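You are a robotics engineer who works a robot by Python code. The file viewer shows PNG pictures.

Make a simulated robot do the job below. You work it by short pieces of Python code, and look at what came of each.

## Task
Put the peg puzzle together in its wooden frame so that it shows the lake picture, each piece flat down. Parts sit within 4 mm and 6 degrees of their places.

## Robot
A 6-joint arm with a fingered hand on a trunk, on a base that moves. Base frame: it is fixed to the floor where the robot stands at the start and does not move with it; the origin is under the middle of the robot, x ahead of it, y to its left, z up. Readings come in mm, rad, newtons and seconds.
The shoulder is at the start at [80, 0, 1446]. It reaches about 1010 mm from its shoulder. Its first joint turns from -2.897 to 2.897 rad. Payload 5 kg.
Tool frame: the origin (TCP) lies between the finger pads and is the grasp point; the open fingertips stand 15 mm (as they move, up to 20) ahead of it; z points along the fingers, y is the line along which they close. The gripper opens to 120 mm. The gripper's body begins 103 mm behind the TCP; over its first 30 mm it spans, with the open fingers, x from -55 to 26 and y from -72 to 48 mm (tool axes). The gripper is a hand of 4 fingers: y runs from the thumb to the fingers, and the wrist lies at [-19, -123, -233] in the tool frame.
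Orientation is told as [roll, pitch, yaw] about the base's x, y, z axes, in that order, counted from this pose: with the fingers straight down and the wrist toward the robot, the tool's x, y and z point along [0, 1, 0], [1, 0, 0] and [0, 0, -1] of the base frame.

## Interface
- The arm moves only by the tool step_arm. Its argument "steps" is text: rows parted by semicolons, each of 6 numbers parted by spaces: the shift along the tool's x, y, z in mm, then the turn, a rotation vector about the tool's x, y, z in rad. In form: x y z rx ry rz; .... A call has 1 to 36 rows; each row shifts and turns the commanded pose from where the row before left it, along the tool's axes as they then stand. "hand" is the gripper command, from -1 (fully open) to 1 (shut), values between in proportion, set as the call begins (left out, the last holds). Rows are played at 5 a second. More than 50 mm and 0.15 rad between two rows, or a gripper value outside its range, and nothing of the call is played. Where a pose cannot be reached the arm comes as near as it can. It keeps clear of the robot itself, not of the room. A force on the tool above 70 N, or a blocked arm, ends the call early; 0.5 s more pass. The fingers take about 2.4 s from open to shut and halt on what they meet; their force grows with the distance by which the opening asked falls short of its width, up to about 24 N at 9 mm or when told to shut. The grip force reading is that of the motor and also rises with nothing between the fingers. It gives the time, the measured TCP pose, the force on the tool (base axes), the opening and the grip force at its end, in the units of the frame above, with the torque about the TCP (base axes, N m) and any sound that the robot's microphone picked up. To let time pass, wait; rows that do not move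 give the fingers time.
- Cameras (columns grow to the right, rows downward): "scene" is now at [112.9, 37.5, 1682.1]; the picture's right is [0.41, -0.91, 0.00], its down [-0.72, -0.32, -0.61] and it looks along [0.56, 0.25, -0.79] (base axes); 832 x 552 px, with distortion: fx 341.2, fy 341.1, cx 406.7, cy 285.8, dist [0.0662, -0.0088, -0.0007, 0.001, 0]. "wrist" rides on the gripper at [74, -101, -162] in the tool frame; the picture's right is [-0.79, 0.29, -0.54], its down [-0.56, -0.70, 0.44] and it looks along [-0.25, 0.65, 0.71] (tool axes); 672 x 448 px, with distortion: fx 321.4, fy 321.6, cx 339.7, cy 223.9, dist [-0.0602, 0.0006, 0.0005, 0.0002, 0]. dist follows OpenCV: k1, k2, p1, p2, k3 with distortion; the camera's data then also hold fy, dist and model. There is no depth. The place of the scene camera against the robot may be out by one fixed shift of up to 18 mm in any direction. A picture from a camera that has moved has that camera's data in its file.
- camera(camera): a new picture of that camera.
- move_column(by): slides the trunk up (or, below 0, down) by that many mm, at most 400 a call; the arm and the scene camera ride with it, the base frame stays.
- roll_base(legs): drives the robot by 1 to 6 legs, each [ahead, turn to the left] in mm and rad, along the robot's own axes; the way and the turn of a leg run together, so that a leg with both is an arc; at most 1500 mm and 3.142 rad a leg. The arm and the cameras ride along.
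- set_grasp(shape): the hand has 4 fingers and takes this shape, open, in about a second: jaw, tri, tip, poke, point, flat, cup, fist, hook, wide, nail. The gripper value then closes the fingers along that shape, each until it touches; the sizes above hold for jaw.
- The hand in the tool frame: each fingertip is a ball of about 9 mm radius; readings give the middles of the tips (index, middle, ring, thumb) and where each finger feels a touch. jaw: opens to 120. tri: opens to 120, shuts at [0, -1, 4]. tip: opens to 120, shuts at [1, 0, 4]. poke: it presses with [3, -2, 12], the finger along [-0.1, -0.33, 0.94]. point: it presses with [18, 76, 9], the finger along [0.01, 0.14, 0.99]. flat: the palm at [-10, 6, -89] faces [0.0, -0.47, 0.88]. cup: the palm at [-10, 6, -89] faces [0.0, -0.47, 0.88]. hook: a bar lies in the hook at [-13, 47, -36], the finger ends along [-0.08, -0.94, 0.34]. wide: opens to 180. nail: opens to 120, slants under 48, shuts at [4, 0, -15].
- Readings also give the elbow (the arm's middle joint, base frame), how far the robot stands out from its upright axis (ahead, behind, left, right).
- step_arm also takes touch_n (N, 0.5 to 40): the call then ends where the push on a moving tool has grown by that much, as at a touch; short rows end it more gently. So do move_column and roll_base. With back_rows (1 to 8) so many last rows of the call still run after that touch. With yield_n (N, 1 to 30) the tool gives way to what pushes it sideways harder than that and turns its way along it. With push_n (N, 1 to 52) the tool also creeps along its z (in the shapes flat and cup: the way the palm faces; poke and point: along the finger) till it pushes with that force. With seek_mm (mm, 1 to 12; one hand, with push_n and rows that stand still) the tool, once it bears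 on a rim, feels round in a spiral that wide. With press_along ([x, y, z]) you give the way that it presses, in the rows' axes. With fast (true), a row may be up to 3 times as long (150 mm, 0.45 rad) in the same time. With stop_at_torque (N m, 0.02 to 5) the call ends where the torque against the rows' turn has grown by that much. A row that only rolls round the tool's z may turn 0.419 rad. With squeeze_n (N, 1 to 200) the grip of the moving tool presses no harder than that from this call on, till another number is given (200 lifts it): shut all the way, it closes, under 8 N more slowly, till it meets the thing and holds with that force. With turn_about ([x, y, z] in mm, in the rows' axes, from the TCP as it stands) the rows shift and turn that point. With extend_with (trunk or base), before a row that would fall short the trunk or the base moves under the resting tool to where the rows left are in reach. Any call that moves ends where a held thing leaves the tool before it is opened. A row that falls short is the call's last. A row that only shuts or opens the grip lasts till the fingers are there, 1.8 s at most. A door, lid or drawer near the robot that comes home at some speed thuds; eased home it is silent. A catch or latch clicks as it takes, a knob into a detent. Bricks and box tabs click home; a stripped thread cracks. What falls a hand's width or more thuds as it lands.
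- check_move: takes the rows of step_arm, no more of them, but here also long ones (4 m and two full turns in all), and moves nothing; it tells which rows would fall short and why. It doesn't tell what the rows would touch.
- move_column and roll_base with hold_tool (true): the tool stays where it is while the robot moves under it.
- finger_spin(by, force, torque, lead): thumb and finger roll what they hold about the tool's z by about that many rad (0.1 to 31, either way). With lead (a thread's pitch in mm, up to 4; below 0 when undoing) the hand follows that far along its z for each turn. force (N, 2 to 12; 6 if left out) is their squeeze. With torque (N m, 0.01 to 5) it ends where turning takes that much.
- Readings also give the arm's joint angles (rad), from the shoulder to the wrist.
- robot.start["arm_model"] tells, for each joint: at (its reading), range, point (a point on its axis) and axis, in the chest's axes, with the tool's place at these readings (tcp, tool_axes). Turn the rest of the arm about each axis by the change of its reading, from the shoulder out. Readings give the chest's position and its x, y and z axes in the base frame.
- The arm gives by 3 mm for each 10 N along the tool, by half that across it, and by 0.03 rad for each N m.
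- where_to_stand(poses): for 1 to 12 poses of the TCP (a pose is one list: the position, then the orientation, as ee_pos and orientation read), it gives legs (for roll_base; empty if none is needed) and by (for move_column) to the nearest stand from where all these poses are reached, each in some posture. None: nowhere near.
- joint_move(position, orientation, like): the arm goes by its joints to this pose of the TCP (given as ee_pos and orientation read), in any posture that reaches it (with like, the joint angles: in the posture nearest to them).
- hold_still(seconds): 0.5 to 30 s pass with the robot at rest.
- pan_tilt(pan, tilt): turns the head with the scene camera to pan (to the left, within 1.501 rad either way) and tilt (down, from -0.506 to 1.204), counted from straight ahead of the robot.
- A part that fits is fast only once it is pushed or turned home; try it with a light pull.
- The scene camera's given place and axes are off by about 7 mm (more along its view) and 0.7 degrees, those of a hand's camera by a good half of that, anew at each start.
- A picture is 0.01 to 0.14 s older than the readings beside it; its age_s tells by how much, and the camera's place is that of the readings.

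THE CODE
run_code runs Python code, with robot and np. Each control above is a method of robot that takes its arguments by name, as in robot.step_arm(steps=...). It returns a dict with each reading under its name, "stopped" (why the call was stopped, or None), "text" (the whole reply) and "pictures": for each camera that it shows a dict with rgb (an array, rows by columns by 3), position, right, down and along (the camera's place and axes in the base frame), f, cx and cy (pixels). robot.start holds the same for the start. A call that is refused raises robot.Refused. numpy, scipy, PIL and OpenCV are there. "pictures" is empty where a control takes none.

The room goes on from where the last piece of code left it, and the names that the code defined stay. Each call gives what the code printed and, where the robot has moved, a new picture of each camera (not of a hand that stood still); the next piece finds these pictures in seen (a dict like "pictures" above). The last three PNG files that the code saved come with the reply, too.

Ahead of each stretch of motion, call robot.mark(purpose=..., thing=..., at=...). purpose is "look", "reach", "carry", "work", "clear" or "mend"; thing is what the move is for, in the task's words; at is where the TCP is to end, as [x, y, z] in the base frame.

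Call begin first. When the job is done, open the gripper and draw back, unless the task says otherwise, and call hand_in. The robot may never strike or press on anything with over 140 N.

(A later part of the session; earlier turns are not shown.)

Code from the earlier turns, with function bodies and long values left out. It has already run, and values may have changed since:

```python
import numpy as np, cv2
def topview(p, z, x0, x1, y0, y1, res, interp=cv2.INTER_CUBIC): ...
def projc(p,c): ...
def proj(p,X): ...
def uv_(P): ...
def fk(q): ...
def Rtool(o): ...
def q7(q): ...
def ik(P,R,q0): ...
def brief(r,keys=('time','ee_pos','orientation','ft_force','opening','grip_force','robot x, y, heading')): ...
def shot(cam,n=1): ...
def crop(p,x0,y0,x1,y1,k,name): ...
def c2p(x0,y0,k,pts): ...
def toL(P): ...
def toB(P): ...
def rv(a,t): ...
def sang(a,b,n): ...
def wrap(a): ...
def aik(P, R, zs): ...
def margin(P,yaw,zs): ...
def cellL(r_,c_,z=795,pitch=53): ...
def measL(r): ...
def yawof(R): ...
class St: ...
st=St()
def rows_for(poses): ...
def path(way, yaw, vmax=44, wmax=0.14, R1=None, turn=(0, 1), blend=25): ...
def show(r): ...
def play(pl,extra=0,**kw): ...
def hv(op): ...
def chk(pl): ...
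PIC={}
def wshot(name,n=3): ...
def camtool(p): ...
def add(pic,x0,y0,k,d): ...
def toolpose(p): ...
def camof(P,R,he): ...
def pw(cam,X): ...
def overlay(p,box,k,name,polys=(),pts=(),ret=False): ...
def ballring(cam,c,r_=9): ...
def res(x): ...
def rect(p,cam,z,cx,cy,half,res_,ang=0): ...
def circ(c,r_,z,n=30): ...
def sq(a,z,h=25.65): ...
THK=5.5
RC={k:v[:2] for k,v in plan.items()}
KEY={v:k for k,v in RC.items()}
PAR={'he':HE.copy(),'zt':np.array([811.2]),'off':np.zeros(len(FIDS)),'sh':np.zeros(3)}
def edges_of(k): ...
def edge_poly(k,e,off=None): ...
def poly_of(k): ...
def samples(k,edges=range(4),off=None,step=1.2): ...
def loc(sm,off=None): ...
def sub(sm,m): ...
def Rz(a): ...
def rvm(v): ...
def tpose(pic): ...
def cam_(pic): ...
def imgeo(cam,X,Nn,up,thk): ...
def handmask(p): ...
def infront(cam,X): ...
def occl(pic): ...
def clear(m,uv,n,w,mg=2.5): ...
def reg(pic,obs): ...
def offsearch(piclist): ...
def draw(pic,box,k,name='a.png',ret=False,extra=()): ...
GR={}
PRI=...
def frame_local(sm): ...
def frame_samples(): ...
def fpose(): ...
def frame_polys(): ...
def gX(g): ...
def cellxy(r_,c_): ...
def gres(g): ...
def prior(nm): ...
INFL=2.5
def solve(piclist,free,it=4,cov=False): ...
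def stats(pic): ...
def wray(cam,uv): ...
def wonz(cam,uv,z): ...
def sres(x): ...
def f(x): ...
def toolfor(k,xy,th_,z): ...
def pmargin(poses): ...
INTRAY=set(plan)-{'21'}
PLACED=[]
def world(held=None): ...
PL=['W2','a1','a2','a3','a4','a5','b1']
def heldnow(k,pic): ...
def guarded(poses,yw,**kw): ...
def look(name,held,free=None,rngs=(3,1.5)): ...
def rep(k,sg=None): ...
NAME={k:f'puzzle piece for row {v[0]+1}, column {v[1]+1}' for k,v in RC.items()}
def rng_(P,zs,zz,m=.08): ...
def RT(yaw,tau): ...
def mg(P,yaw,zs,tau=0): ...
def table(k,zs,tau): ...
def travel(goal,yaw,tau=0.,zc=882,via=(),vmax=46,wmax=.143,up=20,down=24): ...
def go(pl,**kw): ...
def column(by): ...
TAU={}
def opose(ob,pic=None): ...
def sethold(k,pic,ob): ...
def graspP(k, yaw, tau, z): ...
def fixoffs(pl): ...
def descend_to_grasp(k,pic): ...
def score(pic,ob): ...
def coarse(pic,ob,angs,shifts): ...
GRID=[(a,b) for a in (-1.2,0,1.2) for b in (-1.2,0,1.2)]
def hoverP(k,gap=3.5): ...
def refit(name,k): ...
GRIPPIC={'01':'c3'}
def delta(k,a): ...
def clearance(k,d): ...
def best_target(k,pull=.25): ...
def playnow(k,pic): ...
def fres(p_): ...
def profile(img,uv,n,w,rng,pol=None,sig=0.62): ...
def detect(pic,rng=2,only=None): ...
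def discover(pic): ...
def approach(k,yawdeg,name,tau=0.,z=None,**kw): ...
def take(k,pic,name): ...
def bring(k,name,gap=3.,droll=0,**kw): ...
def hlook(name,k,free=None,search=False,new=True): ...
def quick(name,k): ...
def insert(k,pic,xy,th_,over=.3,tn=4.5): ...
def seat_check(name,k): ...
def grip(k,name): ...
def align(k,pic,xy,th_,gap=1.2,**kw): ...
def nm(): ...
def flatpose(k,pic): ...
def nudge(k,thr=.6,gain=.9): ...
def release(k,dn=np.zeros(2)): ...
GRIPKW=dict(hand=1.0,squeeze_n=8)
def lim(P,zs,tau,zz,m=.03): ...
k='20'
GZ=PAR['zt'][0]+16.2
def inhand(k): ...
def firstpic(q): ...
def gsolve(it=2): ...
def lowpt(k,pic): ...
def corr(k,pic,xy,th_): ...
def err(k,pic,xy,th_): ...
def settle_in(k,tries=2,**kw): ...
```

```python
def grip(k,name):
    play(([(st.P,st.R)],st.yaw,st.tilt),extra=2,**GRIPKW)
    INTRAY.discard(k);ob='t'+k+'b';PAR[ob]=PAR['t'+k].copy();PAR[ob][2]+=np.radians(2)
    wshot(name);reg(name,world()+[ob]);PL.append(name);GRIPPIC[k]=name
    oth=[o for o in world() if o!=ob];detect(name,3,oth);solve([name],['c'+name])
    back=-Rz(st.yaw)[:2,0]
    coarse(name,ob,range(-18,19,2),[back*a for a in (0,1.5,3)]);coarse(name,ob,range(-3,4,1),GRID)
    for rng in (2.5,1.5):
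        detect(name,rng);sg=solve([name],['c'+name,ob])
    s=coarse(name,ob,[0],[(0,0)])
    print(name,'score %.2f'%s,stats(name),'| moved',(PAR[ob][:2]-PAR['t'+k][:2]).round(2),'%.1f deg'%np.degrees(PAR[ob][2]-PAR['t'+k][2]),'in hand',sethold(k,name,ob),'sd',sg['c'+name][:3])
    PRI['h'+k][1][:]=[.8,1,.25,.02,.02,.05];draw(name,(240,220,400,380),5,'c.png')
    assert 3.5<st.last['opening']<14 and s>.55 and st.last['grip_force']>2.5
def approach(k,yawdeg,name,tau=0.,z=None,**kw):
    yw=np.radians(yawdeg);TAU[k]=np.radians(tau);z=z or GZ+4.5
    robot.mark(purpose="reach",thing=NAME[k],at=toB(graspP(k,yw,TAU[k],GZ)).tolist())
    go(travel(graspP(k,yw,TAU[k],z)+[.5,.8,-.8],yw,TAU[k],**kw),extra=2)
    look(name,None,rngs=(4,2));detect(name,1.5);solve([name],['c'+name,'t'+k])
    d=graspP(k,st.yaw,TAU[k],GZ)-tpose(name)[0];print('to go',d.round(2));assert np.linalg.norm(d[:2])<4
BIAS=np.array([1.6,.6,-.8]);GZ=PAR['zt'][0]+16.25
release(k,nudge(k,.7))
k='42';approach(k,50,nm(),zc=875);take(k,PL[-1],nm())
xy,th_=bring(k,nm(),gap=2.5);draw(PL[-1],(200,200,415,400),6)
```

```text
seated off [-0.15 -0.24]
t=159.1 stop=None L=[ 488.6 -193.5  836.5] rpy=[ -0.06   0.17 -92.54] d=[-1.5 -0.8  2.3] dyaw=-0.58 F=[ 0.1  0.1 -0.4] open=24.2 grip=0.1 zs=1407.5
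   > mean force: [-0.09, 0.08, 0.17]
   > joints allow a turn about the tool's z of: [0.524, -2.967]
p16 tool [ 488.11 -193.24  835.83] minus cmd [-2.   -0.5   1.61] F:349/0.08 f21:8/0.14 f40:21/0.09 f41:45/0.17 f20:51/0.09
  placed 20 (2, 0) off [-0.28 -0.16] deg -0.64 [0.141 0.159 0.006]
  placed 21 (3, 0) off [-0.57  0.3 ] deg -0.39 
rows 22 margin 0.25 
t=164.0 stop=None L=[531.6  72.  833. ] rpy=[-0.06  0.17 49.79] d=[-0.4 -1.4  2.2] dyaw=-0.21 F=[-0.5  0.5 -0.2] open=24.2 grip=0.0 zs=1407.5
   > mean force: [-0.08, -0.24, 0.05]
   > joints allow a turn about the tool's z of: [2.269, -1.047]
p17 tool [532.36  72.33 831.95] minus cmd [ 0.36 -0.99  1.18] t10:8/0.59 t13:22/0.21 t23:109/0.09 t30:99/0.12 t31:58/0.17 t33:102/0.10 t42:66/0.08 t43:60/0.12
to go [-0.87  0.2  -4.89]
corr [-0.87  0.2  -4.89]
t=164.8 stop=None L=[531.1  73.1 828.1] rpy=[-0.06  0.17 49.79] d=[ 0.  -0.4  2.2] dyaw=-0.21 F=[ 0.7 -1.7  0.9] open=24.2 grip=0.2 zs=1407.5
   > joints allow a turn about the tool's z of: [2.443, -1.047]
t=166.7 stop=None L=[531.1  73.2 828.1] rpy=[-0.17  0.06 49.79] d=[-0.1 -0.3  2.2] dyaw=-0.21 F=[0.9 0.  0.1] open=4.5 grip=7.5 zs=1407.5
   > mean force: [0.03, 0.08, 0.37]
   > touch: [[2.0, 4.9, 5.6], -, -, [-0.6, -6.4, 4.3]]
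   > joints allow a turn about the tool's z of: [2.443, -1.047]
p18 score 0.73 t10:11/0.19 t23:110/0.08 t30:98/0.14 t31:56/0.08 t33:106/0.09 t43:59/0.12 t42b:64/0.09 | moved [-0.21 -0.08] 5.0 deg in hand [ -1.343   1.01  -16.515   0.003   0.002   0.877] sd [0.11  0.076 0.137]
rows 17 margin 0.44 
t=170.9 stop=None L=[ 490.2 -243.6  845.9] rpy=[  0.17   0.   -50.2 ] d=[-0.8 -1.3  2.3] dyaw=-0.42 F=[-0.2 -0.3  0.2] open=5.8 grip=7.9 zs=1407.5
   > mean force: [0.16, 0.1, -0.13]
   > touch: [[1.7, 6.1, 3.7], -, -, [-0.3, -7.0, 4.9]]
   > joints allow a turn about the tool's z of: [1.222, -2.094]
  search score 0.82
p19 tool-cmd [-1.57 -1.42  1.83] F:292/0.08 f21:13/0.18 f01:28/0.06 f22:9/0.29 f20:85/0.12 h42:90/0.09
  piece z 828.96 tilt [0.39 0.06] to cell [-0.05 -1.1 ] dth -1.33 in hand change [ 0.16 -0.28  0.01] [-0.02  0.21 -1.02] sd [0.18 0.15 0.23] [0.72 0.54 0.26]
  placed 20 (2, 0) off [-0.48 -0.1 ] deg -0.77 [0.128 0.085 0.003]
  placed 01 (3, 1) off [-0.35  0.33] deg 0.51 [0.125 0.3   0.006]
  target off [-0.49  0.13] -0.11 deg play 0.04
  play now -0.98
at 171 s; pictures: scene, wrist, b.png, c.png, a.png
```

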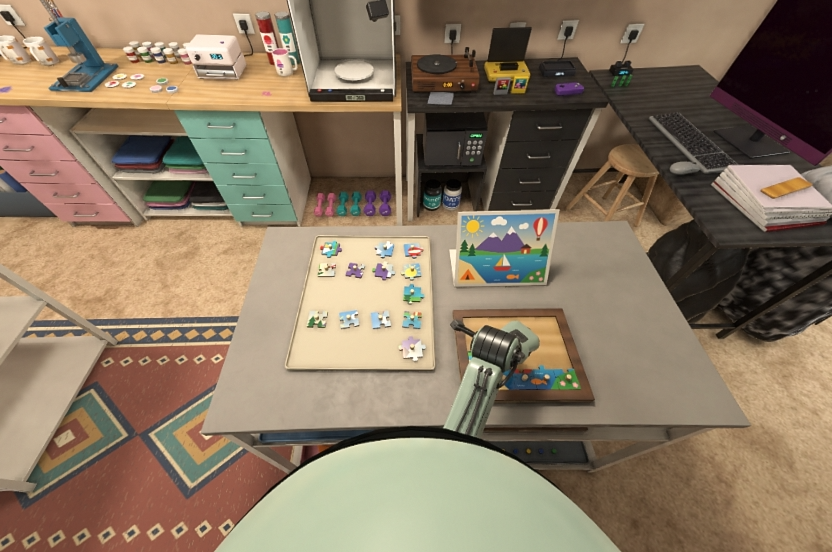

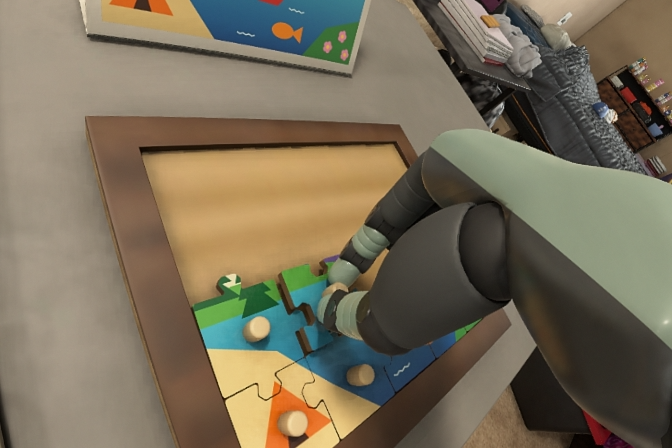

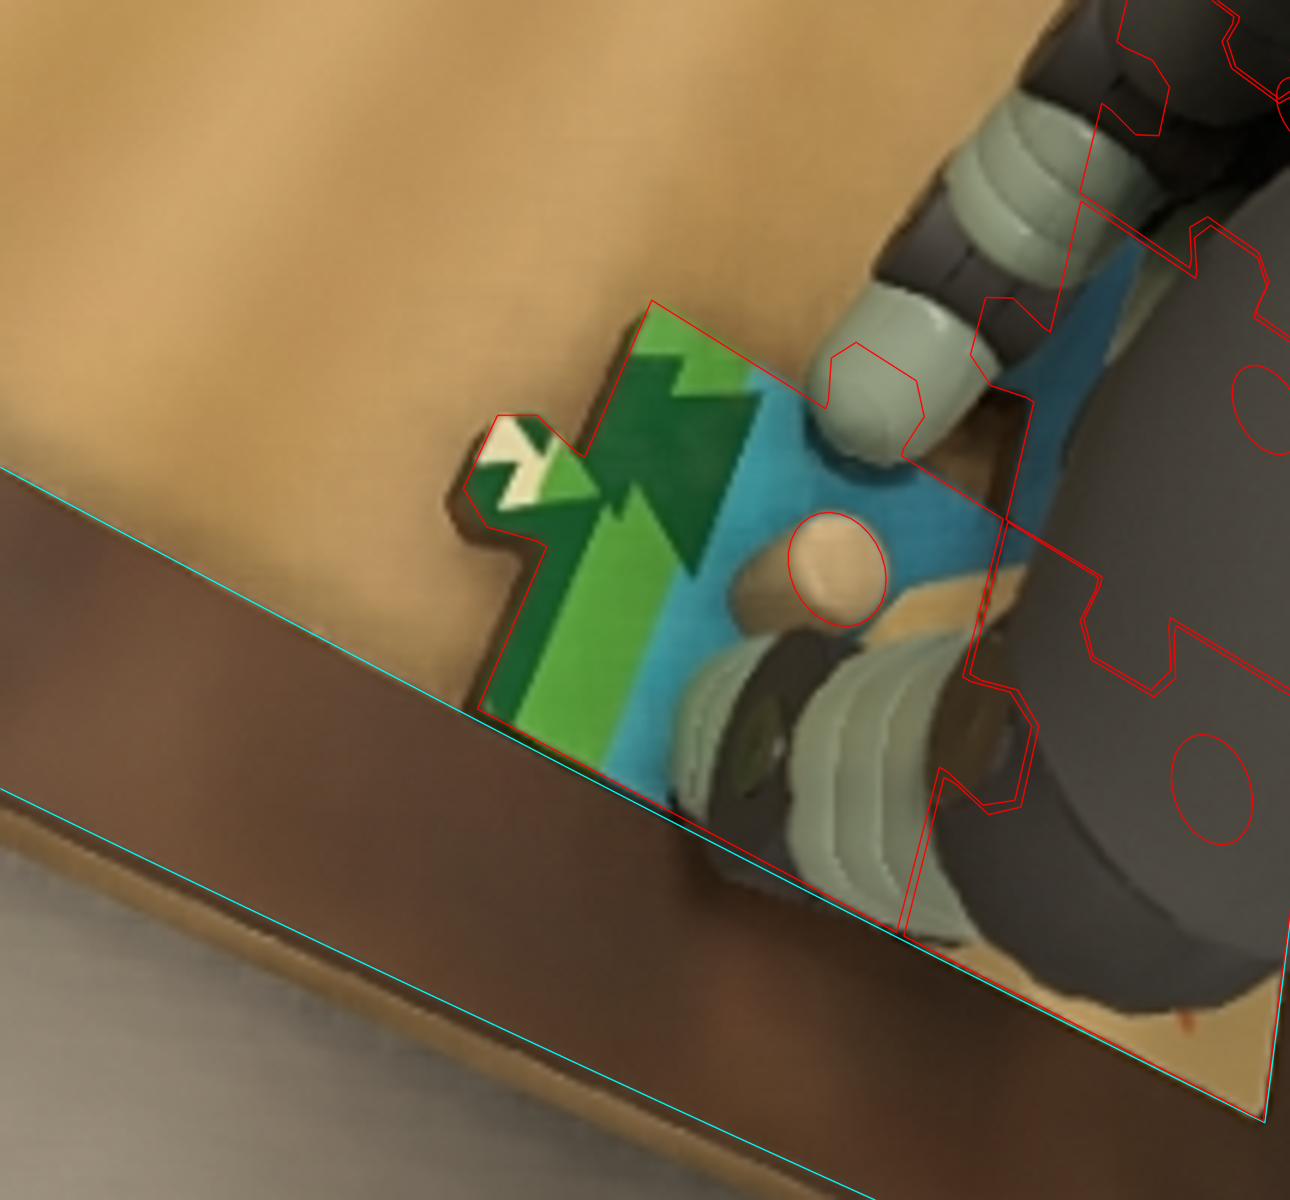

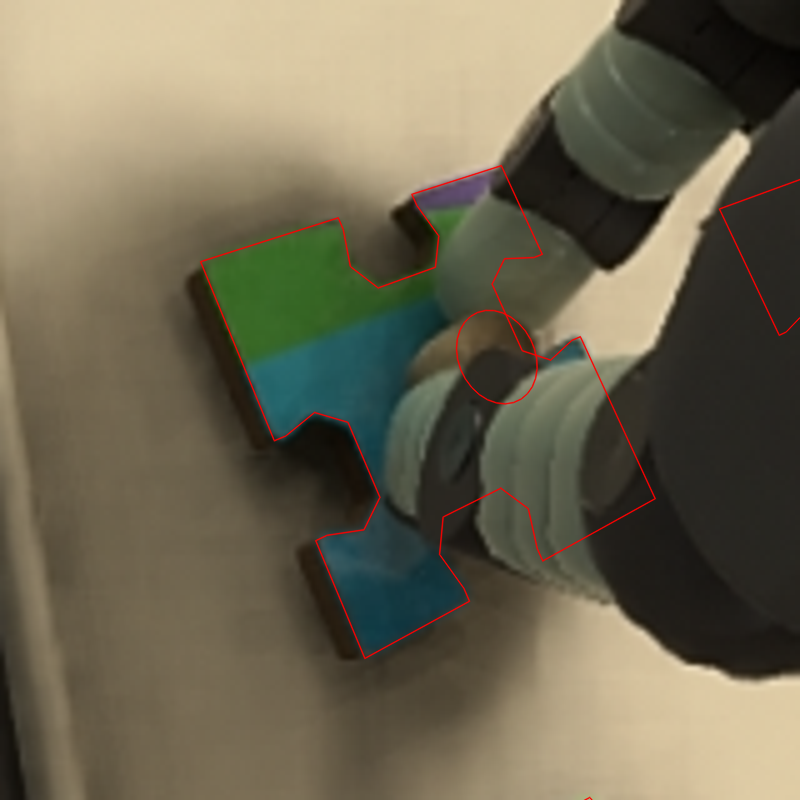

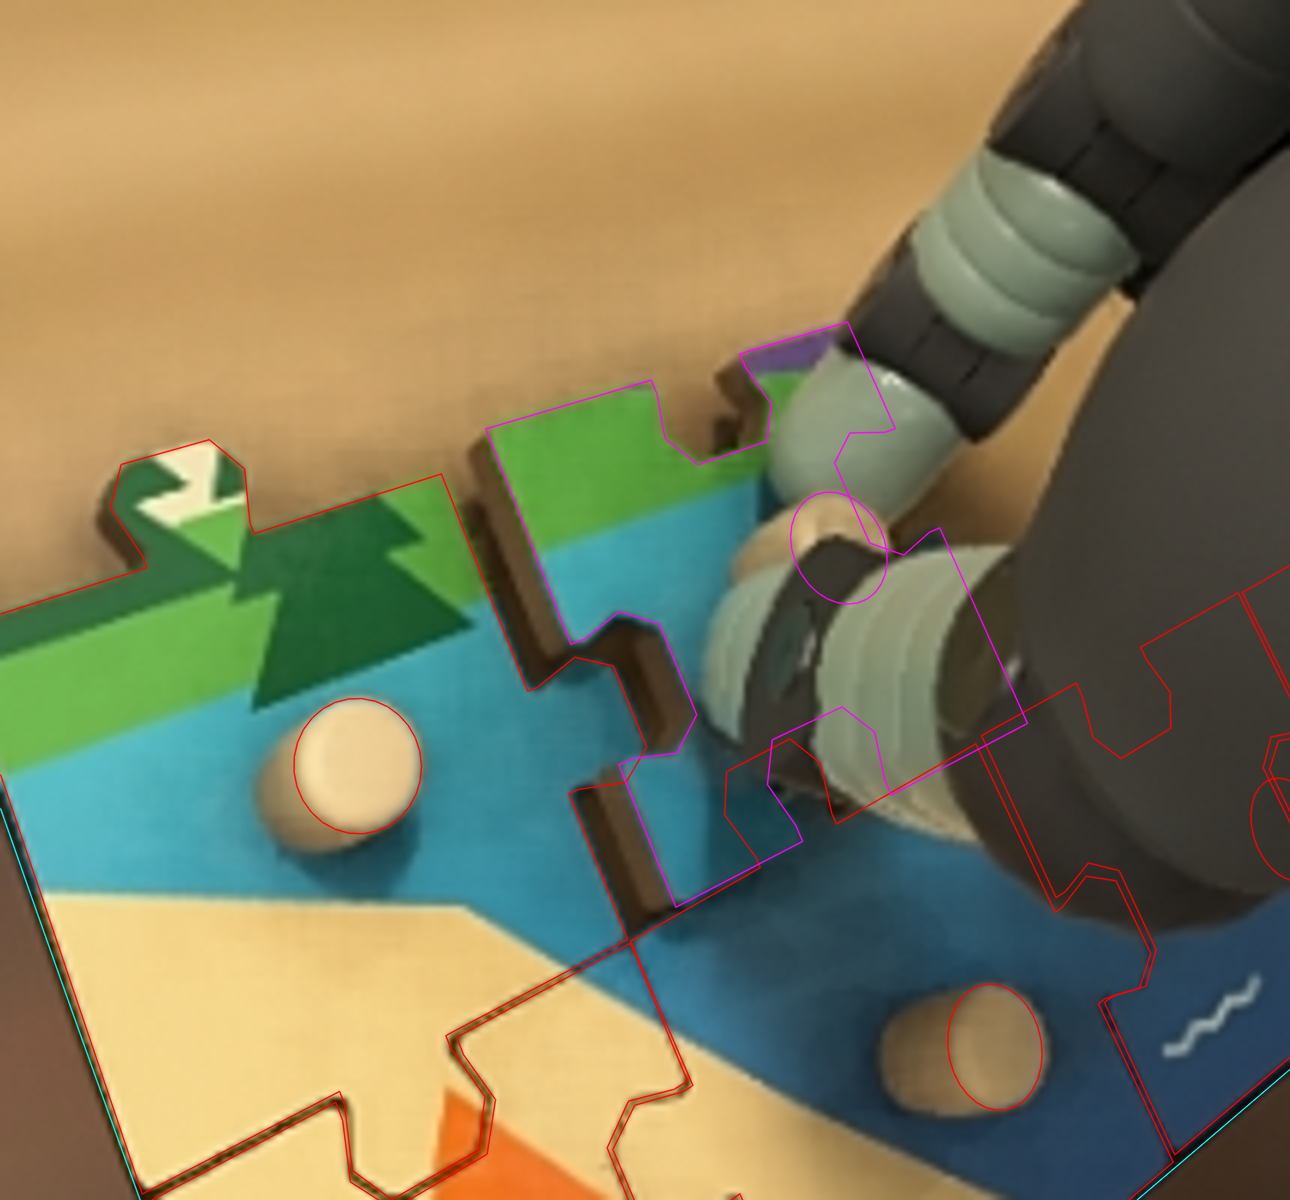

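```python
PAR['peg']=np.array([6.0,14.0]);PRI['peg']=(PAR['peg'].copy(),np.array([.5,1.]))
_gX=gX
def gX(g):
    if g.get('peg'):
        P,R=opose(g['ob'],g['pic']);return np.c_[g['sm']['n']*PAR['peg'][0],np.full(len(g['sm']['n']),PAR['peg'][1])]@R.T+P,R
    return _gX(g)
def detect_pegs(pic,rng=1.5,only=None):
    p=PIC[pic];cam=cam_(pic);m=handmask(p)|occl(pic)[1];m[:2]=1;m[-2:]=1;m[:,:2]=1;m[:,-2:]=1
    GR[pic]=[g for g in GR[pic] if not(g.get('peg') and (only is None or g['ob'] in only))]
    for ob in p['obs']:
        if ob[0] not in 'tf' or (only is not None and ob not in only) or len(ob)>3: continue
        P,R=opose(ob,pic)
        if not infront(cam,P)[0]: continue
        a=np.linspace(0,2*np.pi,30,endpoint=False);nn=np.c_[np.cos(a),np.sin(a)];g=dict(pic=pic,ob=ob,peg=True,sm=dict(n=nn,f=np.full(30,-1)))
        X,R=gX(g);Nn=np.c_[nn,np.zeros(30)]@R.T;v=cam[0]-X;v/=np.linalg.norm(v,axis=1,keepdims=True)
        if v[0,2]<.5: continue
        uv,n,w=imgeo(cam,X,Nn,R[:,2],5.);w=w*0;ok=((Nn*v).sum(1)<.02)&clear(m,uv,n,w,2.5)
        if ok.sum()<8: continue
        sm=sub(g['sm'],ok);uv,n,w=uv[ok],n[ok],w[ok];s1,sd,ok=profile(p['f32'],uv,n,w,rng)
        if ok.sum()>=7: GR[pic].append(dict(g,sm=sub(sm,ok),uv=(uv+n*s1[:,None])[ok],n=n[ok],sd=sd[ok],w=w[ok]))
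_det2=detect
def detect(pic,rng=2,only=None):
    _det2(pic,rng,only);detect_pegs(pic,min(rng,2),only)
def solve(piclist,free,it=4,cov=False):
    G=[g for p in piclist for g in GR.get(p,[])];idx={};n=0
    for nm_ in free: idx[nm_]=n;n+=len(PAR[nm_])
    for _ in range(it):
        A=np.zeros((n,n));b=np.zeros(n)
        for g in G:
            dep=['c'+g['pic'],'he',g['ob']]+({'t':['zt','off','sh'],'f':['fz','off','sh'],'h':['off','sh'],'F':['fs','fz']}[g['ob'][0]])+(['peg'] if g.get('peg') else [])
            dep=[d for d in dep if d in idx]
            if not dep: continue
            r0=gres(g);J=[];cols=[]
            for d in dep:
                for i in (range(len(PAR[d])) if d!='off' else [i for i in np.unique(g['sm']['f']) if i>=0]):
                    PAR[d][i]+=1e-5;J.append((gres(g)-r0)/1e-5);PAR[d][i]-=1e-5;cols.append(idx[d]+i)
            if not J: continue
            J=np.array(J).T;wt=1/(g['sd']*INFL)**2/(1+(r0/(2*g['sd']))**2)
            A[np.ix_(cols,cols)]+=J.T@(J*wt[:,None]);b[cols]-=J.T@(r0*wt)
        for nm_ in free:
            j=np.arange(len(PAR[nm_]))+idx[nm_];pr=prior(nm_)
            if pr is None: A[j,j]+=np.array([.01,.01,30])[:len(j)]
            else: A[j,j]+=1/pr[1]**2;b[j]+=(pr[0]-PAR[nm_])/pr[1]**2
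        dx=np.linalg.solve(A,b)
        for nm_ in free: PAR[nm_]=PAR[nm_]+dx[idx[nm_]:idx[nm_]+len(PAR[nm_])]
    sg=np.sqrt(np.diag(np.linalg.inv(A)));return {nm_:sg[idx[nm_]:idx[nm_]+len(PAR[nm_])] for nm_ in free}
for _ in range(2):
    for p_ in PL: detect_pegs(p_,1.5)
    TPL=[p_ for p_ in PL if not any(g['ob'][0]=='f' for g in GR[p_])]
    solve(TPL,['peg']);print(PAR['peg'])
rs=[(np.median(gres(g)),np.std(gres(g)),len(g['sd'])) for p_ in TPL for g in GR[p_] if g.get('peg')];print(len(rs),np.array(rs).mean(0),np.array(rs).std(0))
def stats(pic): return ' '.join(f"{g['ob']}{'p' if g.get('peg') else ''}:{len(g['sd'])}/{np.median(np.abs(gres(g))):.2f}" for g in GR[pic] if g['ob'][0]!='t' or not g.get('peg'))
sg=gsolve(2);hlook(PL[-1],k,new=False);xy,th_=best_target(k)
```

```text
[ 5.694 15.033]
[ 5.69  15.088]
91 [-0.001  0.305 14.769] [0.194 0.18  2.138]
he [-0.401 -1.456  2.142] [-0.017  0.37   0.368] zt [810.791] F [ 515.65  -293.027    0.008] [104.228 129.942  24.501] [819.717 819.973]
 placed: (3, 0):(-0.54,0.56,-0.54) (3, 1):(-0.31,0.35,0.37) (3, 2):(0.31,0.04,-0.28) (3, 3):(-0.00,-0.23,-0.15) (3, 4):(0.42,-0.77,0.23) (2, 0):(-0.38,0.03,-0.78)
p19 tool-cmd [-1.5  -1.38  1.85] F:291/0.08 f21:12/0.11 f01:28/0.06 f22:9/0.27 f20:86/0.11 h42:90/0.08 f21p:16/0.35 f01p:16/0.08 f20p:17/0.24
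  piece z 828.99 tilt [0.4  0.12] to cell [-0.04 -1.01] dth -1.34 in hand change [ 0.23 -0.36  0.02] [-0.05  0.25 -0.02] sd [0.18 0.15 0.23] [0.72 0.54 0.26]
  placed 20 (2, 0) off [-0.46  0.03] deg -0.78 [0.098 0.073 0.003]
  placed 01 (3, 1) off [-0.33  0.43] deg 0.46 [0.093 0.142 0.005]
  target off [-0.48  0.22] -0.10 deg play 0.07
at 171 s; pictures: none, as the robot has not moved
```

```python
PEGH=15.0
h=settle_in(k)
```

```text
target off [-0.48  0.22] -0.10 deg play 0.07
  move [-0.41  1.21 -2.32] 1.24 deg
t=172.0 stop=None L=[ 489.5 -242.5  843. ] rpy=[  0.11   0.   -48.88] d=[-1.  -1.4  1.7] dyaw=-0.34 F=[-0.8 -0.1  0.2] open=4.8 grip=8.3 zs=1407.5
   > mean force: [-0.28, -0.06, 0.28]
   > touch: [[2.3, 5.0, 5.3], -, -, [1.1, -5.1, 4.3]]
   > joints allow a turn about the tool's z of: [1.396, -2.094]
  search score 0.76
p20 tool-cmd [-2.22 -1.02  1.38] F:294/0.08 f21:15/0.05 f01:27/0.05 f22:10/0.23 f20:59/0.12 h42:86/0.06 f21p:16/0.18 f01p:11/0.09 f20p:16/0.18
  piece z 826.19 tilt [0.34 0.19] to cell [-0.7   0.43] dth -1.70 in hand change [ 0.64 -0.06  0.01] [-0.13  0.26 -1.68] sd [0.19 0.15 0.24] [0.74 0.56 0.27]
  placed 20 (2, 0) off [-0.46  0.04] deg -0.75 [0.098 0.078 0.003]
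  placed 01 (3, 1) off [-0.35  0.43] deg 0.46 [0.092 0.16  0.005]
  target off [-0.48  0.23] -0.11 deg play 0.08
  play now -0.76
  move [ 0.26 -0.23  0.47] 1.59 deg
t=172.9 stop=None L=[ 489.6 -242.5  842.9] rpy=[  0.11  -0.06 -47.34] d=[-1.2 -1.2  1.1] dyaw=-0.39 F=[ 0.7  0.9 -0.8] open=4.8 grip=7.7 zs=1407.5
   > mean force: [0.31, 0.18, -0.14]
   > touch: [[1.8, 5.4, 4.8], -, -, [0.5, -5.7, 3.6]]
   > joints allow a turn about the tool's z of: [1.396, -2.094]
  search score 0.80
p21 tool-cmd [-2.29 -0.9   0.74] F:293/0.09 f21:15/0.14 f01:27/0.07 f22:23/0.37 f20:59/0.08 h42:86/0.07 f21p:16/0.27 f01p:15/0.09 f20p:16/0.17
  piece z 826.02 tilt [0.35 0.19] to cell [-0.54  0.32] dth -0.19 in hand change [ 0.64 -0.07  0.02] [-0.13  0.27  0.  ] sd [0.19 0.16 0.24] [0.74 0.57 0.27]
  placed 20 (2, 0) off [-0.47  0.05] deg -0.82 [0.098 0.079 0.003]
  placed 01 (3, 1) off [-0.32  0.45] deg 0.46 [0.094 0.144 0.005]
  target off [-0.48  0.23] -0.09 deg play 0.05
  play now 0.00
  move [ 0.07 -0.12  0.  ] 0.11 deg down 6.0
t=175.1 stop=None L=[ 488.  -241.3  838.4] rpy=[  0.11  -0.06 -47.34] d=[-2.9  0.1  2.7] dyaw=-0.50 F=[-0.1  0.3  0.1] open=4.8 grip=7.8 zs=1407.5
   > mean force: [0.19, -0.05, -0.29]
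   > touch: [[1.6, 4.9, 5.9], -, -, [1.1, -5.9, 4.3]]
   > joints allow a turn about the tool's z of: [1.396, -2.094]
p22 tool-cmd [-2.13 -1.07  1.46] F:296/0.09 f21:14/0.07 f01:27/0.07 f22:27/0.33 f40:22/0.43 f20:58/0.11 h42:84/0.10 f21p:16/0.25 f20p:16/0.17
  piece z 820.66 tilt [0.61 0.45] to cell [-0.24 -0.09] dth -0.31 in hand change [ 0.78 -0.11 -0.01] [-0.15  0.63 -0.11] sd [0.2  0.16 0.24] [0.82 0.6  0.31]
  placed 20 (2, 0) off [-0.45  0.09] deg -0.67 [0.099 0.077 0.003]
  placed 01 (3, 1) off [-0.35  0.35] deg 0.46 [0.098 0.2   0.005]
ABOVE SEAT 0.69
at 175 s; pictures: scene, wrist, a.png
```

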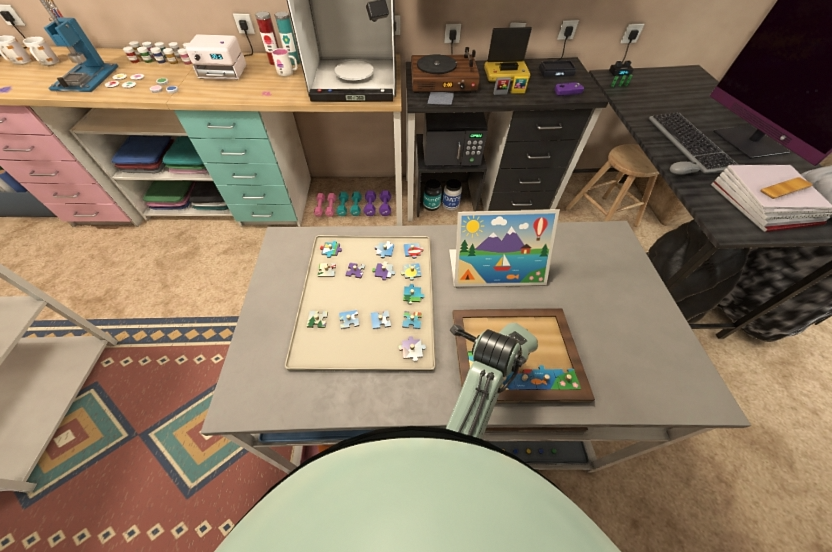

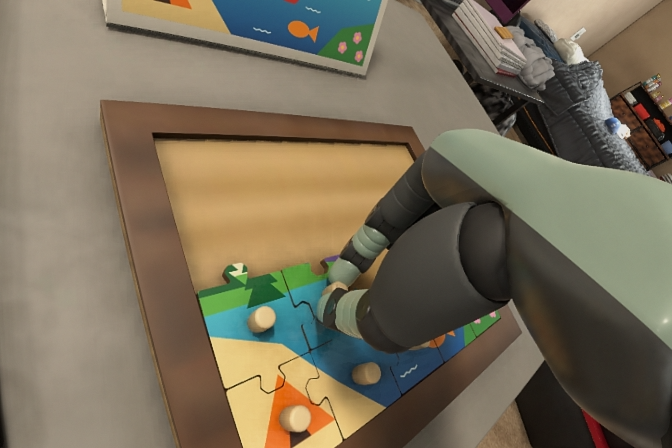

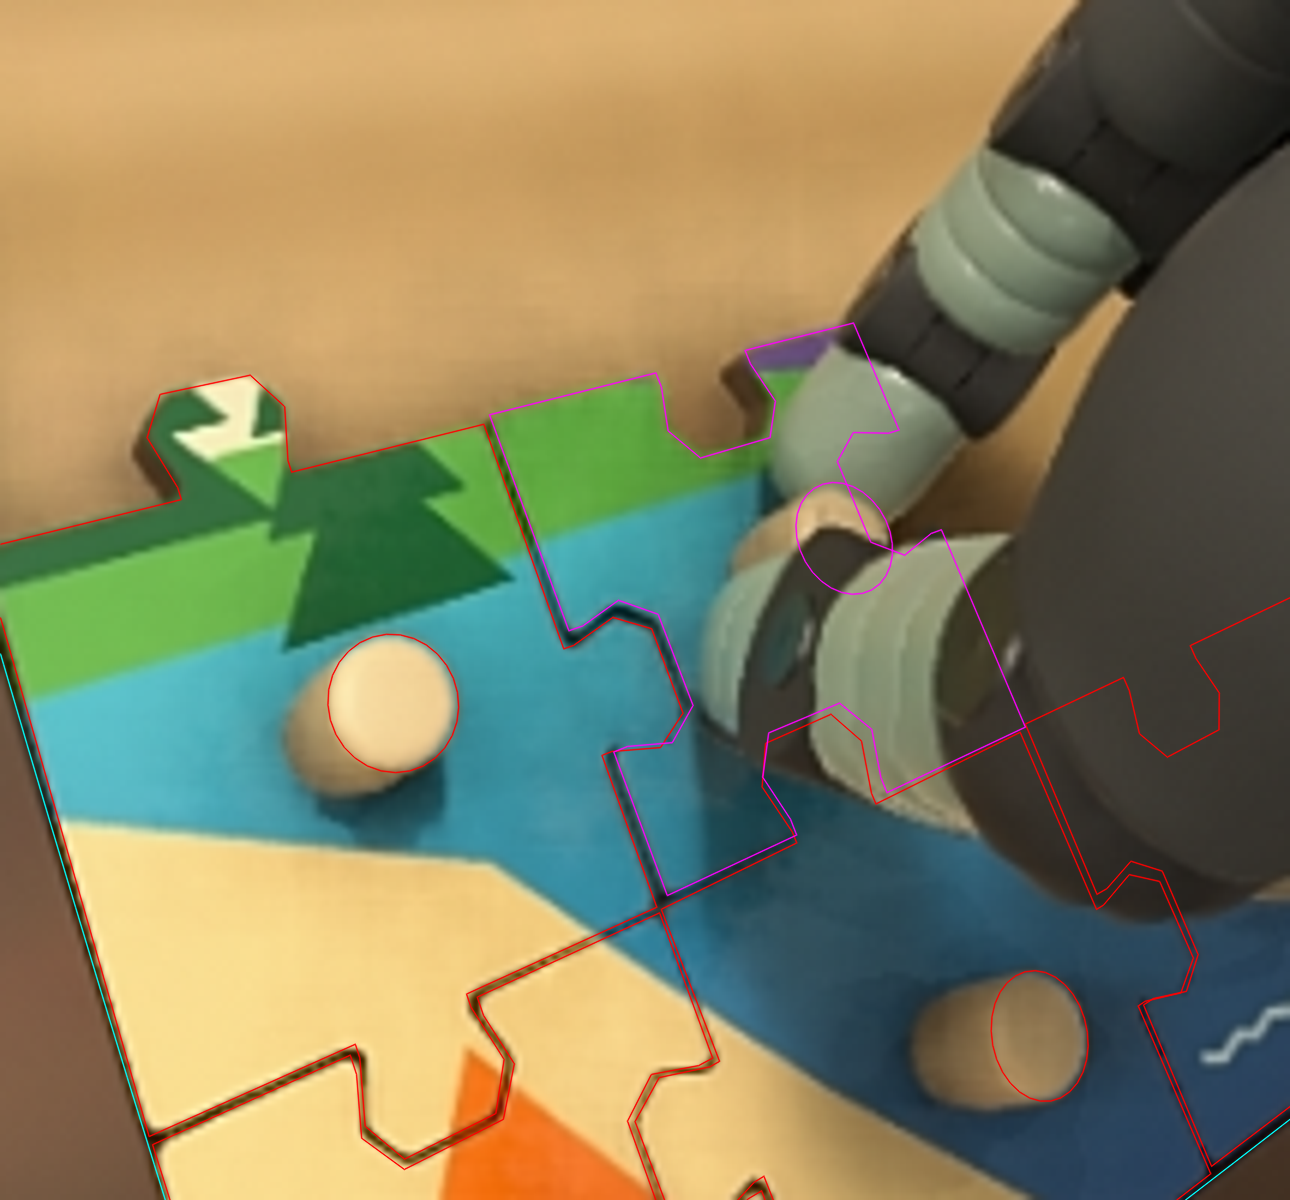

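```python
def onfloor():
    mf=st.last.get('mean force',st.last['ft_force']);return mf[2]>.45
def nudge(k,thr=.7,gain=.9):
    P,e=heldnow(k,PL[-1]);h=P[2]-PAR['fz'][1];fl=onfloor() or h<.4
    Q=flatpose(k,PL[-1])[0] if fl else P;d=cellxy(*RC[k])-Q[:2];print('  seated off',(-d).round(2),'h %.2f'%h,'on floor' if fl else '')
    d=d*gain if np.linalg.norm(d)>thr else np.zeros(2);dz=0 if fl else -(h-.1)
    if np.any(d) or dz: play(([(st.P+np.r_[d,dz],st.R)],st.yaw,st.tilt))
    return Q[:2]+d*.8-flatpose(k,PL[-1])[0][:2]
def release(k,dn=np.zeros(2)):
    Q,e=flatpose(k,PL[-1]);PAR['f'+k]=np.r_[Q[:2]+dn,e[2]];a=PAR['f'+k].copy();name=nm()
    robot.mark(purpose="clear",thing=NAME[k],at=toB(st.P+[0,0,45]).tolist())
    r=play(([(st.P,st.R)],st.yaw,st.tilt),extra=1,hand=hv(25));PLACED.append(k)
    PRI['f'+k]=(a,np.array([.5,.5,.012]));nb=['f'+q for q in PLACED if q!=k]
    for o in nb: PRI[o]=(PAR[o].copy(),np.array([.2,.2,.006]))
    wshot(name);reg(name,world());PL.append(name)
    for rng in (2.5,1.5): detect(name,rng);sg=solve([name],['c'+name,'f'+k]+nb,it=3)
    for o in ['f'+k]+nb: PRI[o]=(PAR[o].copy(),np.array([.2,.2,.006]))
    print(name,stats(name));rep(k,sg)
    for _,_,f,n in edges_of(k):
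        if f and KEY[n] in PLACED: rep(KEY[n])
    draw(name,(200,200,415,400),4,'b.png')
release(k,nudge(k))
k='00';yw=np.radians(-46);TAU[k]=np.radians(20)
robot.mark(purpose="reach",thing=NAME[k],at=toB(graspP(k,yw,TAU[k],GZ)).tolist())
dz=st.zs-1235;G=graspP(k,yw,TAU[k],850+dz)+[.5,.8,-.8];print(st.zs,G,[mg(G,yw,st.zs,TAU[k]),mg(G-[0,0,25],yw,st.zs,TAU[k])])
pl=travel(G,yw,TAU[k],zc=890);go(pl)
column(-dz)
st.last=robot.hold_still(seconds=.5);name=nm();look(name,None,rngs=(4,2));draw(name,(0,0,672,448),2)
print(graspP(k,st.yaw,TAU[k],GZ)-tpose(name)[0],st.last['elbow'])
```

```text
seated off [-0.24 -0.09] h 0.69 
t=175.6 stop=None L=[ 490.2 -242.1  836.6] rpy=[  0.11  -0.06 -47.34] d=[-0.7 -0.7  1.5] dyaw=-0.50 F=[0.4 0.3 1.2] open=4.8 grip=8.2 zs=1407.6
   > touch: [[1.5, 4.5, 5.0], -, -, [1.1, -5.5, 4.1]]
   > joints allow a turn about the tool's z of: [1.396, -2.094]
t=177.3 stop=None L=[ 490.1 -242.1  836.4] rpy=[  0.11  -0.06 -47.34] d=[-0.8 -0.7  1.3] dyaw=-0.50 F=[ 0.3 -0.8  0.6] open=26.1 grip=0.2 zs=1407.5
   > mean force: [0.16, 0.09, 0.21]
   > joints allow a turn about the tool's z of: [1.396, -2.094]
p23 F:294/0.09 f21:14/0.12 f01:27/0.03 f22:27/0.11 f40:26/0.11 f20:59/0.11 f42:28/0.10 f21p:16/0.29 f20p:16/0.28
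  placed 42 (2, 1) off [-0.47 -0.1 ] deg -0.26 [0.154 0.282 0.008]
  placed 20 (2, 0) off [-0.42  0.07] deg -0.53 
  placed 01 (3, 1) off [-0.31  0.35] deg 0.42 
1406 [ 893.604  241.801 1019.707] [np.float64(0.2189827519787707), np.float64(0.15533581423338888)]
rows 20 margin 0.22 
t=181.7 stop=None L=[ 892.7  240.2 1021.4] rpy=[ 19.82   0.06 -46.48] d=[-0.9 -1.6  1.7] dyaw=-0.48 F=[ 0.3  0.1 -0.5] open=26.2 grip=0.1 zs=1407.5
   > joints allow a turn about the tool's z of: [0.175, -1.745]
t=184.1 stop=None L=[892.2 239.6 850.8] rpy=[ 19.88   0.   -46.48] d=[-1.4 -2.2  2.1] dyaw=-0.48 F=[-0.9 -0.1 -0.5] open=26.2 grip=0.0 zs=1235.2
p24 tool [892.75 238.27 849.95] minus cmd [-0.85 -3.53  1.24] t00:77/0.09 t10:61/0.07 t11:106/0.10 t12:12/0.15
[  0.354   2.731 -23.374] [1015.0, 410.9, 1051.6]
at 185 s; pictures: scene, wrist, b.png, a.png
```

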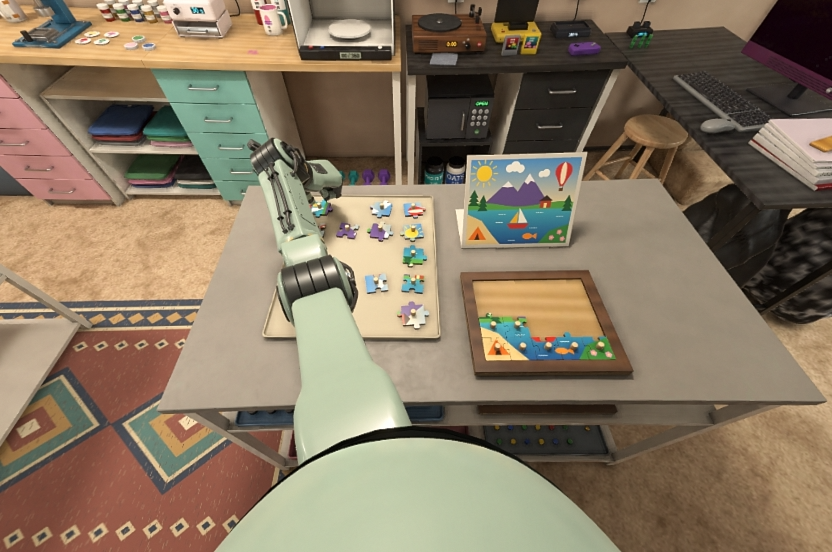

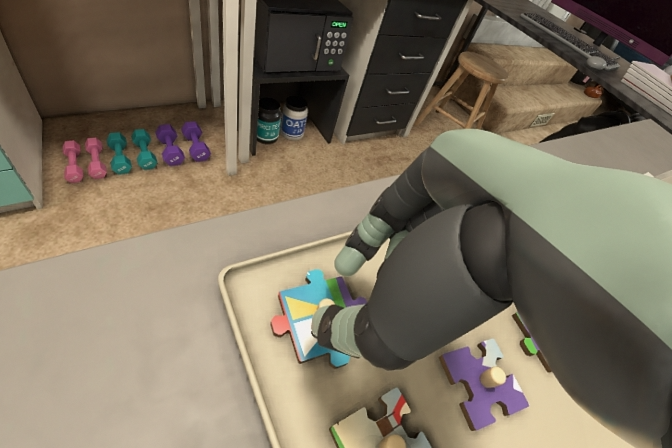

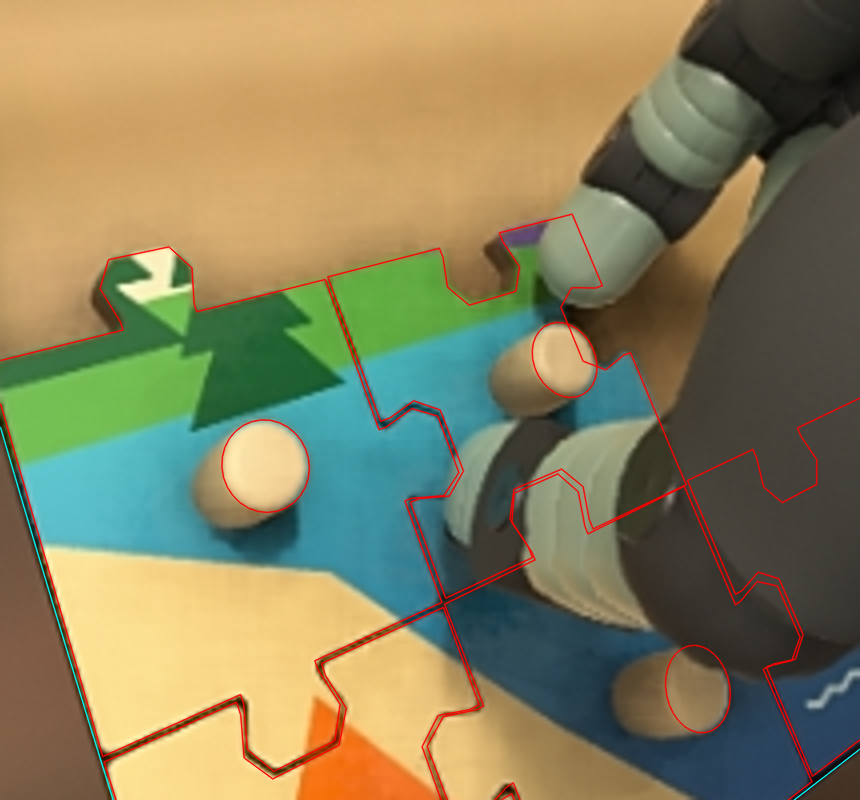

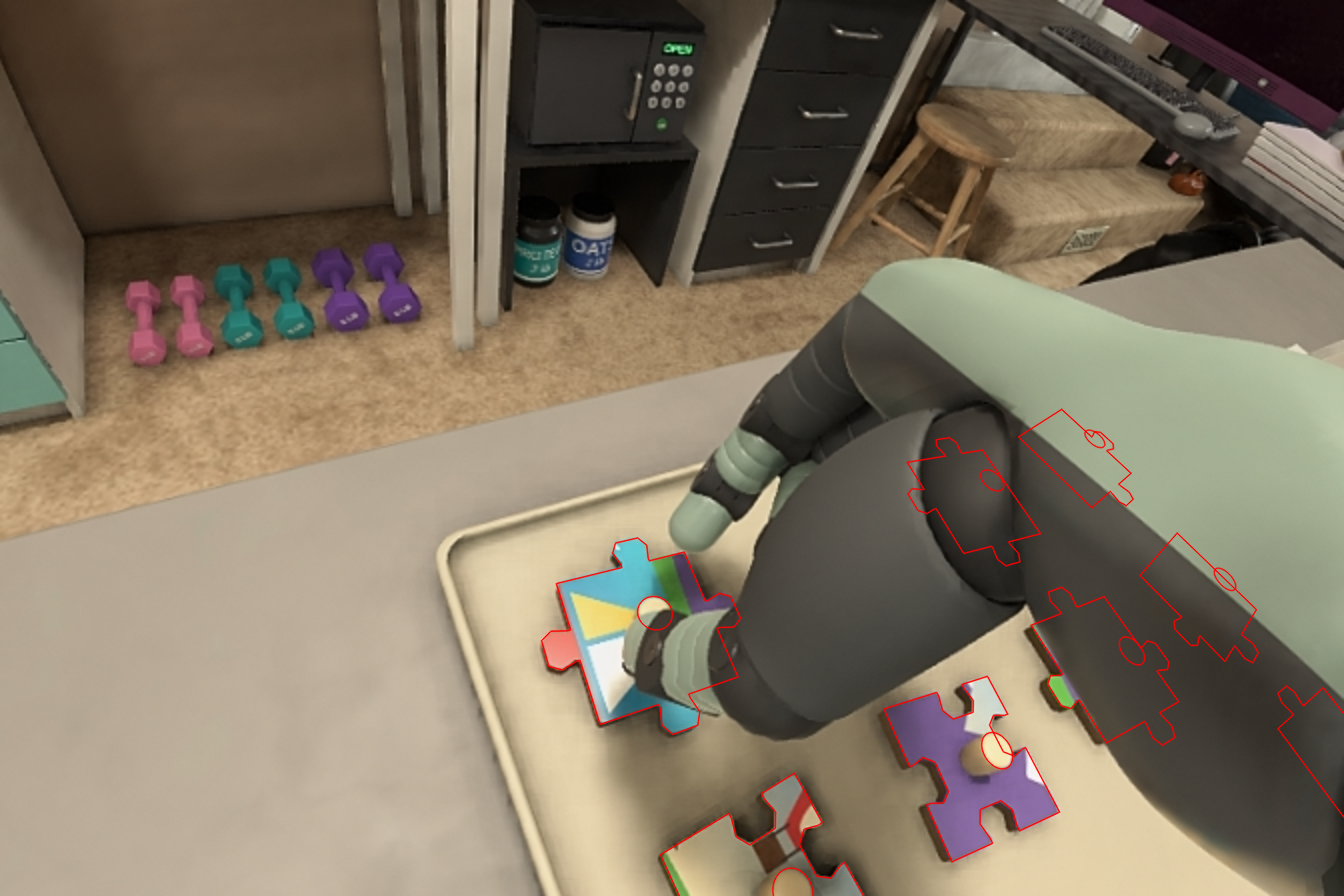

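```python
sg=gsolve(2);GZ=PAR['zt'][0]+16.25
tg=descend_to_grasp(k,PL[-1])
play(path([tg+[0,0,15],tg+[0,0,2]],st.yaw,vmax=9,blend=4),extra=2)
look(nm(),None)
take(k,PL[-1],nm());print(st.last['fingertips'])
```

```text
he [-0.392 -1.423  1.896] [-0.02   0.376  0.371] zt [810.998] F [ 515.711 -293.063    0.008] [104.263 130.     24.503] [819.892 819.921]
 placed: (3, 0):(-0.62,0.65,-0.72) (3, 1):(-0.39,0.39,0.37) (3, 2):(0.37,-0.16,-0.29) (3, 3):(-0.29,-0.40,-0.13) (3, 4):(0.23,-1.06,0.25) (2, 0):(-0.36,0.07,-0.51) (2, 1):(-0.44,-0.19,-0.26)
corr [  0.35   2.66 -23.2 ]
t=185.9 stop=None L=[894.4 242.2 829.9] rpy=[ 19.88   0.   -46.48] d=[ 0.4 -2.3  2.4] dyaw=-0.48 F=[-0.2  0.1  0.1] open=26.2 grip=0.1 zs=1235.1
   > mean force: [-0.29, -0.18, -0.24]
   > joints allow a turn about the tool's z of: [0.175, -1.745]
p25 tool [893.29 241.3  828.39] minus cmd [-0.66 -3.16  0.88] t00:55/0.10 t10:63/0.14 t11:111/0.09
corr [-0.14 -0.18 -1.63]
t=186.7 stop=None L=[894.2 240.9 827.3] rpy=[ 19.88   0.06 -46.48] d=[ 0.4 -3.4  1.4] dyaw=-0.48 F=[ 0.2 -0.2  0.6] open=26.2 grip=0.1 zs=1235.1
   > joints allow a turn about the tool's z of: [0.175, -1.745]
t=188.8 stop=None L=[894.2 240.9 827.2] rpy=[ 19.88   0.06 -46.48] d=[ 0.4 -3.4  1.3] dyaw=-0.48 F=[0.4 0.4 0. ] open=6.6 grip=8.0 zs=1235.1
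   > mean force: [-0.09, 0.08, 0.19]
   > touch: [[1.6, 4.8, 5.4], -, -, [1.3, -6.2, 4.4]]
   > joints allow a turn about the tool's z of: [0.175, -1.745]
p26 score 0.83 t10:62/0.12 t11:110/0.10 t00b:68/0.07 | moved [ 1.03 -0.91] 2.3 deg in hand [ -0.549   2.626 -15.927   0.003  -0.002  -0.832] sd [0.065 0.142 0.229]
[[1.4, 12.1, 5.4], [-10.8, -4.6, -66.9], [-33.5, -6.7, -75.6], [0.1, -14.2, 3.2]]
at 189 s; pictures: scene, wrist, c.png
```

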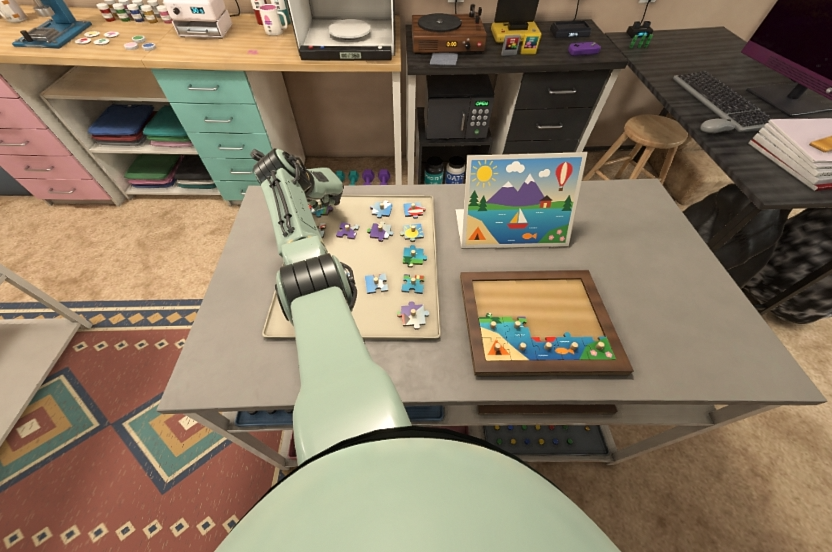

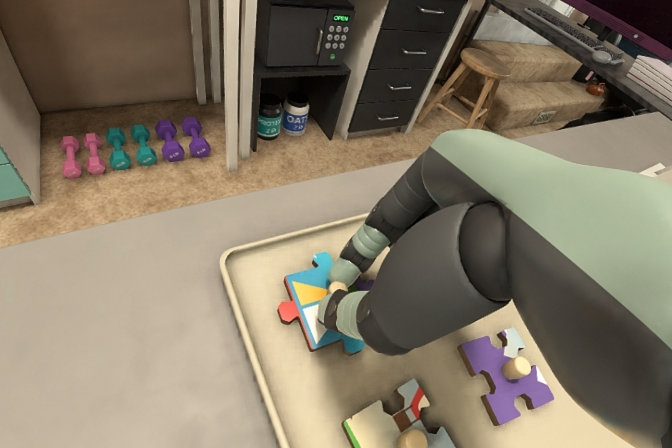

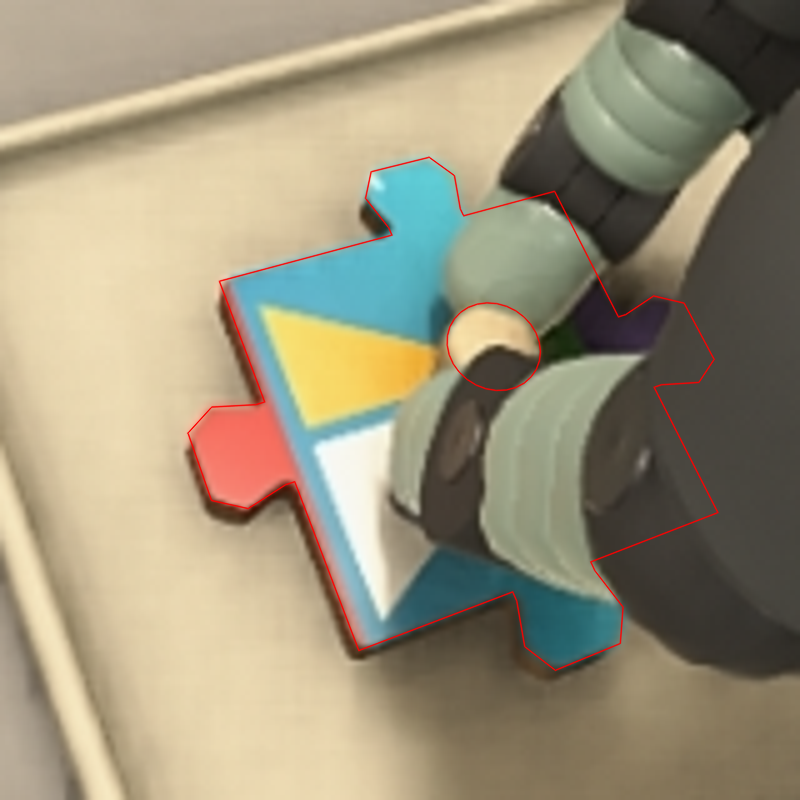

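```python
robot.mark(purpose="carry",thing=NAME[k],at=toB([*cellxy(*RC[k]),836]).tolist())
column(1450-st.zs)
xy,th_=bring(k,nm(),gap=4,zc=885);draw(PL[-1],(200,200,415,400),6)
```

```text
t=192.3 stop=None L=[ 893.   241.7 1041.5] rpy=[ 19.82   0.06 -46.48] d=[-0.8 -2.6  0.6] dyaw=-0.48 F=[-0.4 -0.4 -0.3] open=6.6 grip=8.3 zs=1450.1
   > touch: [[1.8, 5.0, 5.1], -, -, [0.9, -5.8, 4.7]]
rows 21 margin 0.13 
t=197.2 stop=None L=[ 492.6 -295.2  846.8] rpy=[19.94  0.17 47.96] d=[-1.1 -1.2  2.3] dyaw=-0.15 F=[0.3 0.4 0.3] open=6.6 grip=8.3 zs=1450.1
   > mean force: [0.24, 0.39, -0.32]
   > touch: [[2.2, 5.7, 4.7], -, -, [1.1, -6.7, 4.1]]
   > joints allow a turn about the tool's z of: [3.491, -0.175]
  search score 0.67
p27 tool-cmd [-2.05 -1.6   0.94] t02:93/0.13 t03:96/0.12 t10:93/0.17 t11:102/0.14 t12:97/0.13 t13:90/0.11 t23:103/0.11 t30:66/0.20 t31:97/0.16 t32:102/0.10 t33:110/0.14 t43:105/0.16 F:226/0.08 f21:54/0.12 f01:27/0.14 f22:26/0.26 f40:47/0.17 f20:54/0.18 f42:27/0.11 h00:82/0.09 f01p:16/0.27 f22p:16/0.07 f40p:18/0.22 f20p:16/0.09 f42p:16/0.16
  piece z 829.52 tilt [-0.54  0.36] to cell [-0.42 -1.11] dth -0.96 in hand change [-0.05 -0.08 -0.04] [-0.16  0.68 -0.73] sd [0.17 0.1  0.24] [0.76 0.53 0.25]
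  placed 42 (2, 1) off [-0.44 -0.19] deg -0.26 [0.113 0.136 0.005]
  placed 22 (3, 2) off [ 0.31 -0.11] deg -0.27 [0.103 0.125 0.005]
  target off [ 0.03 -0.14] 0.34 deg play 0.01
  play now -0.49
at 197 s; pictures: scene, wrist, a.png
```

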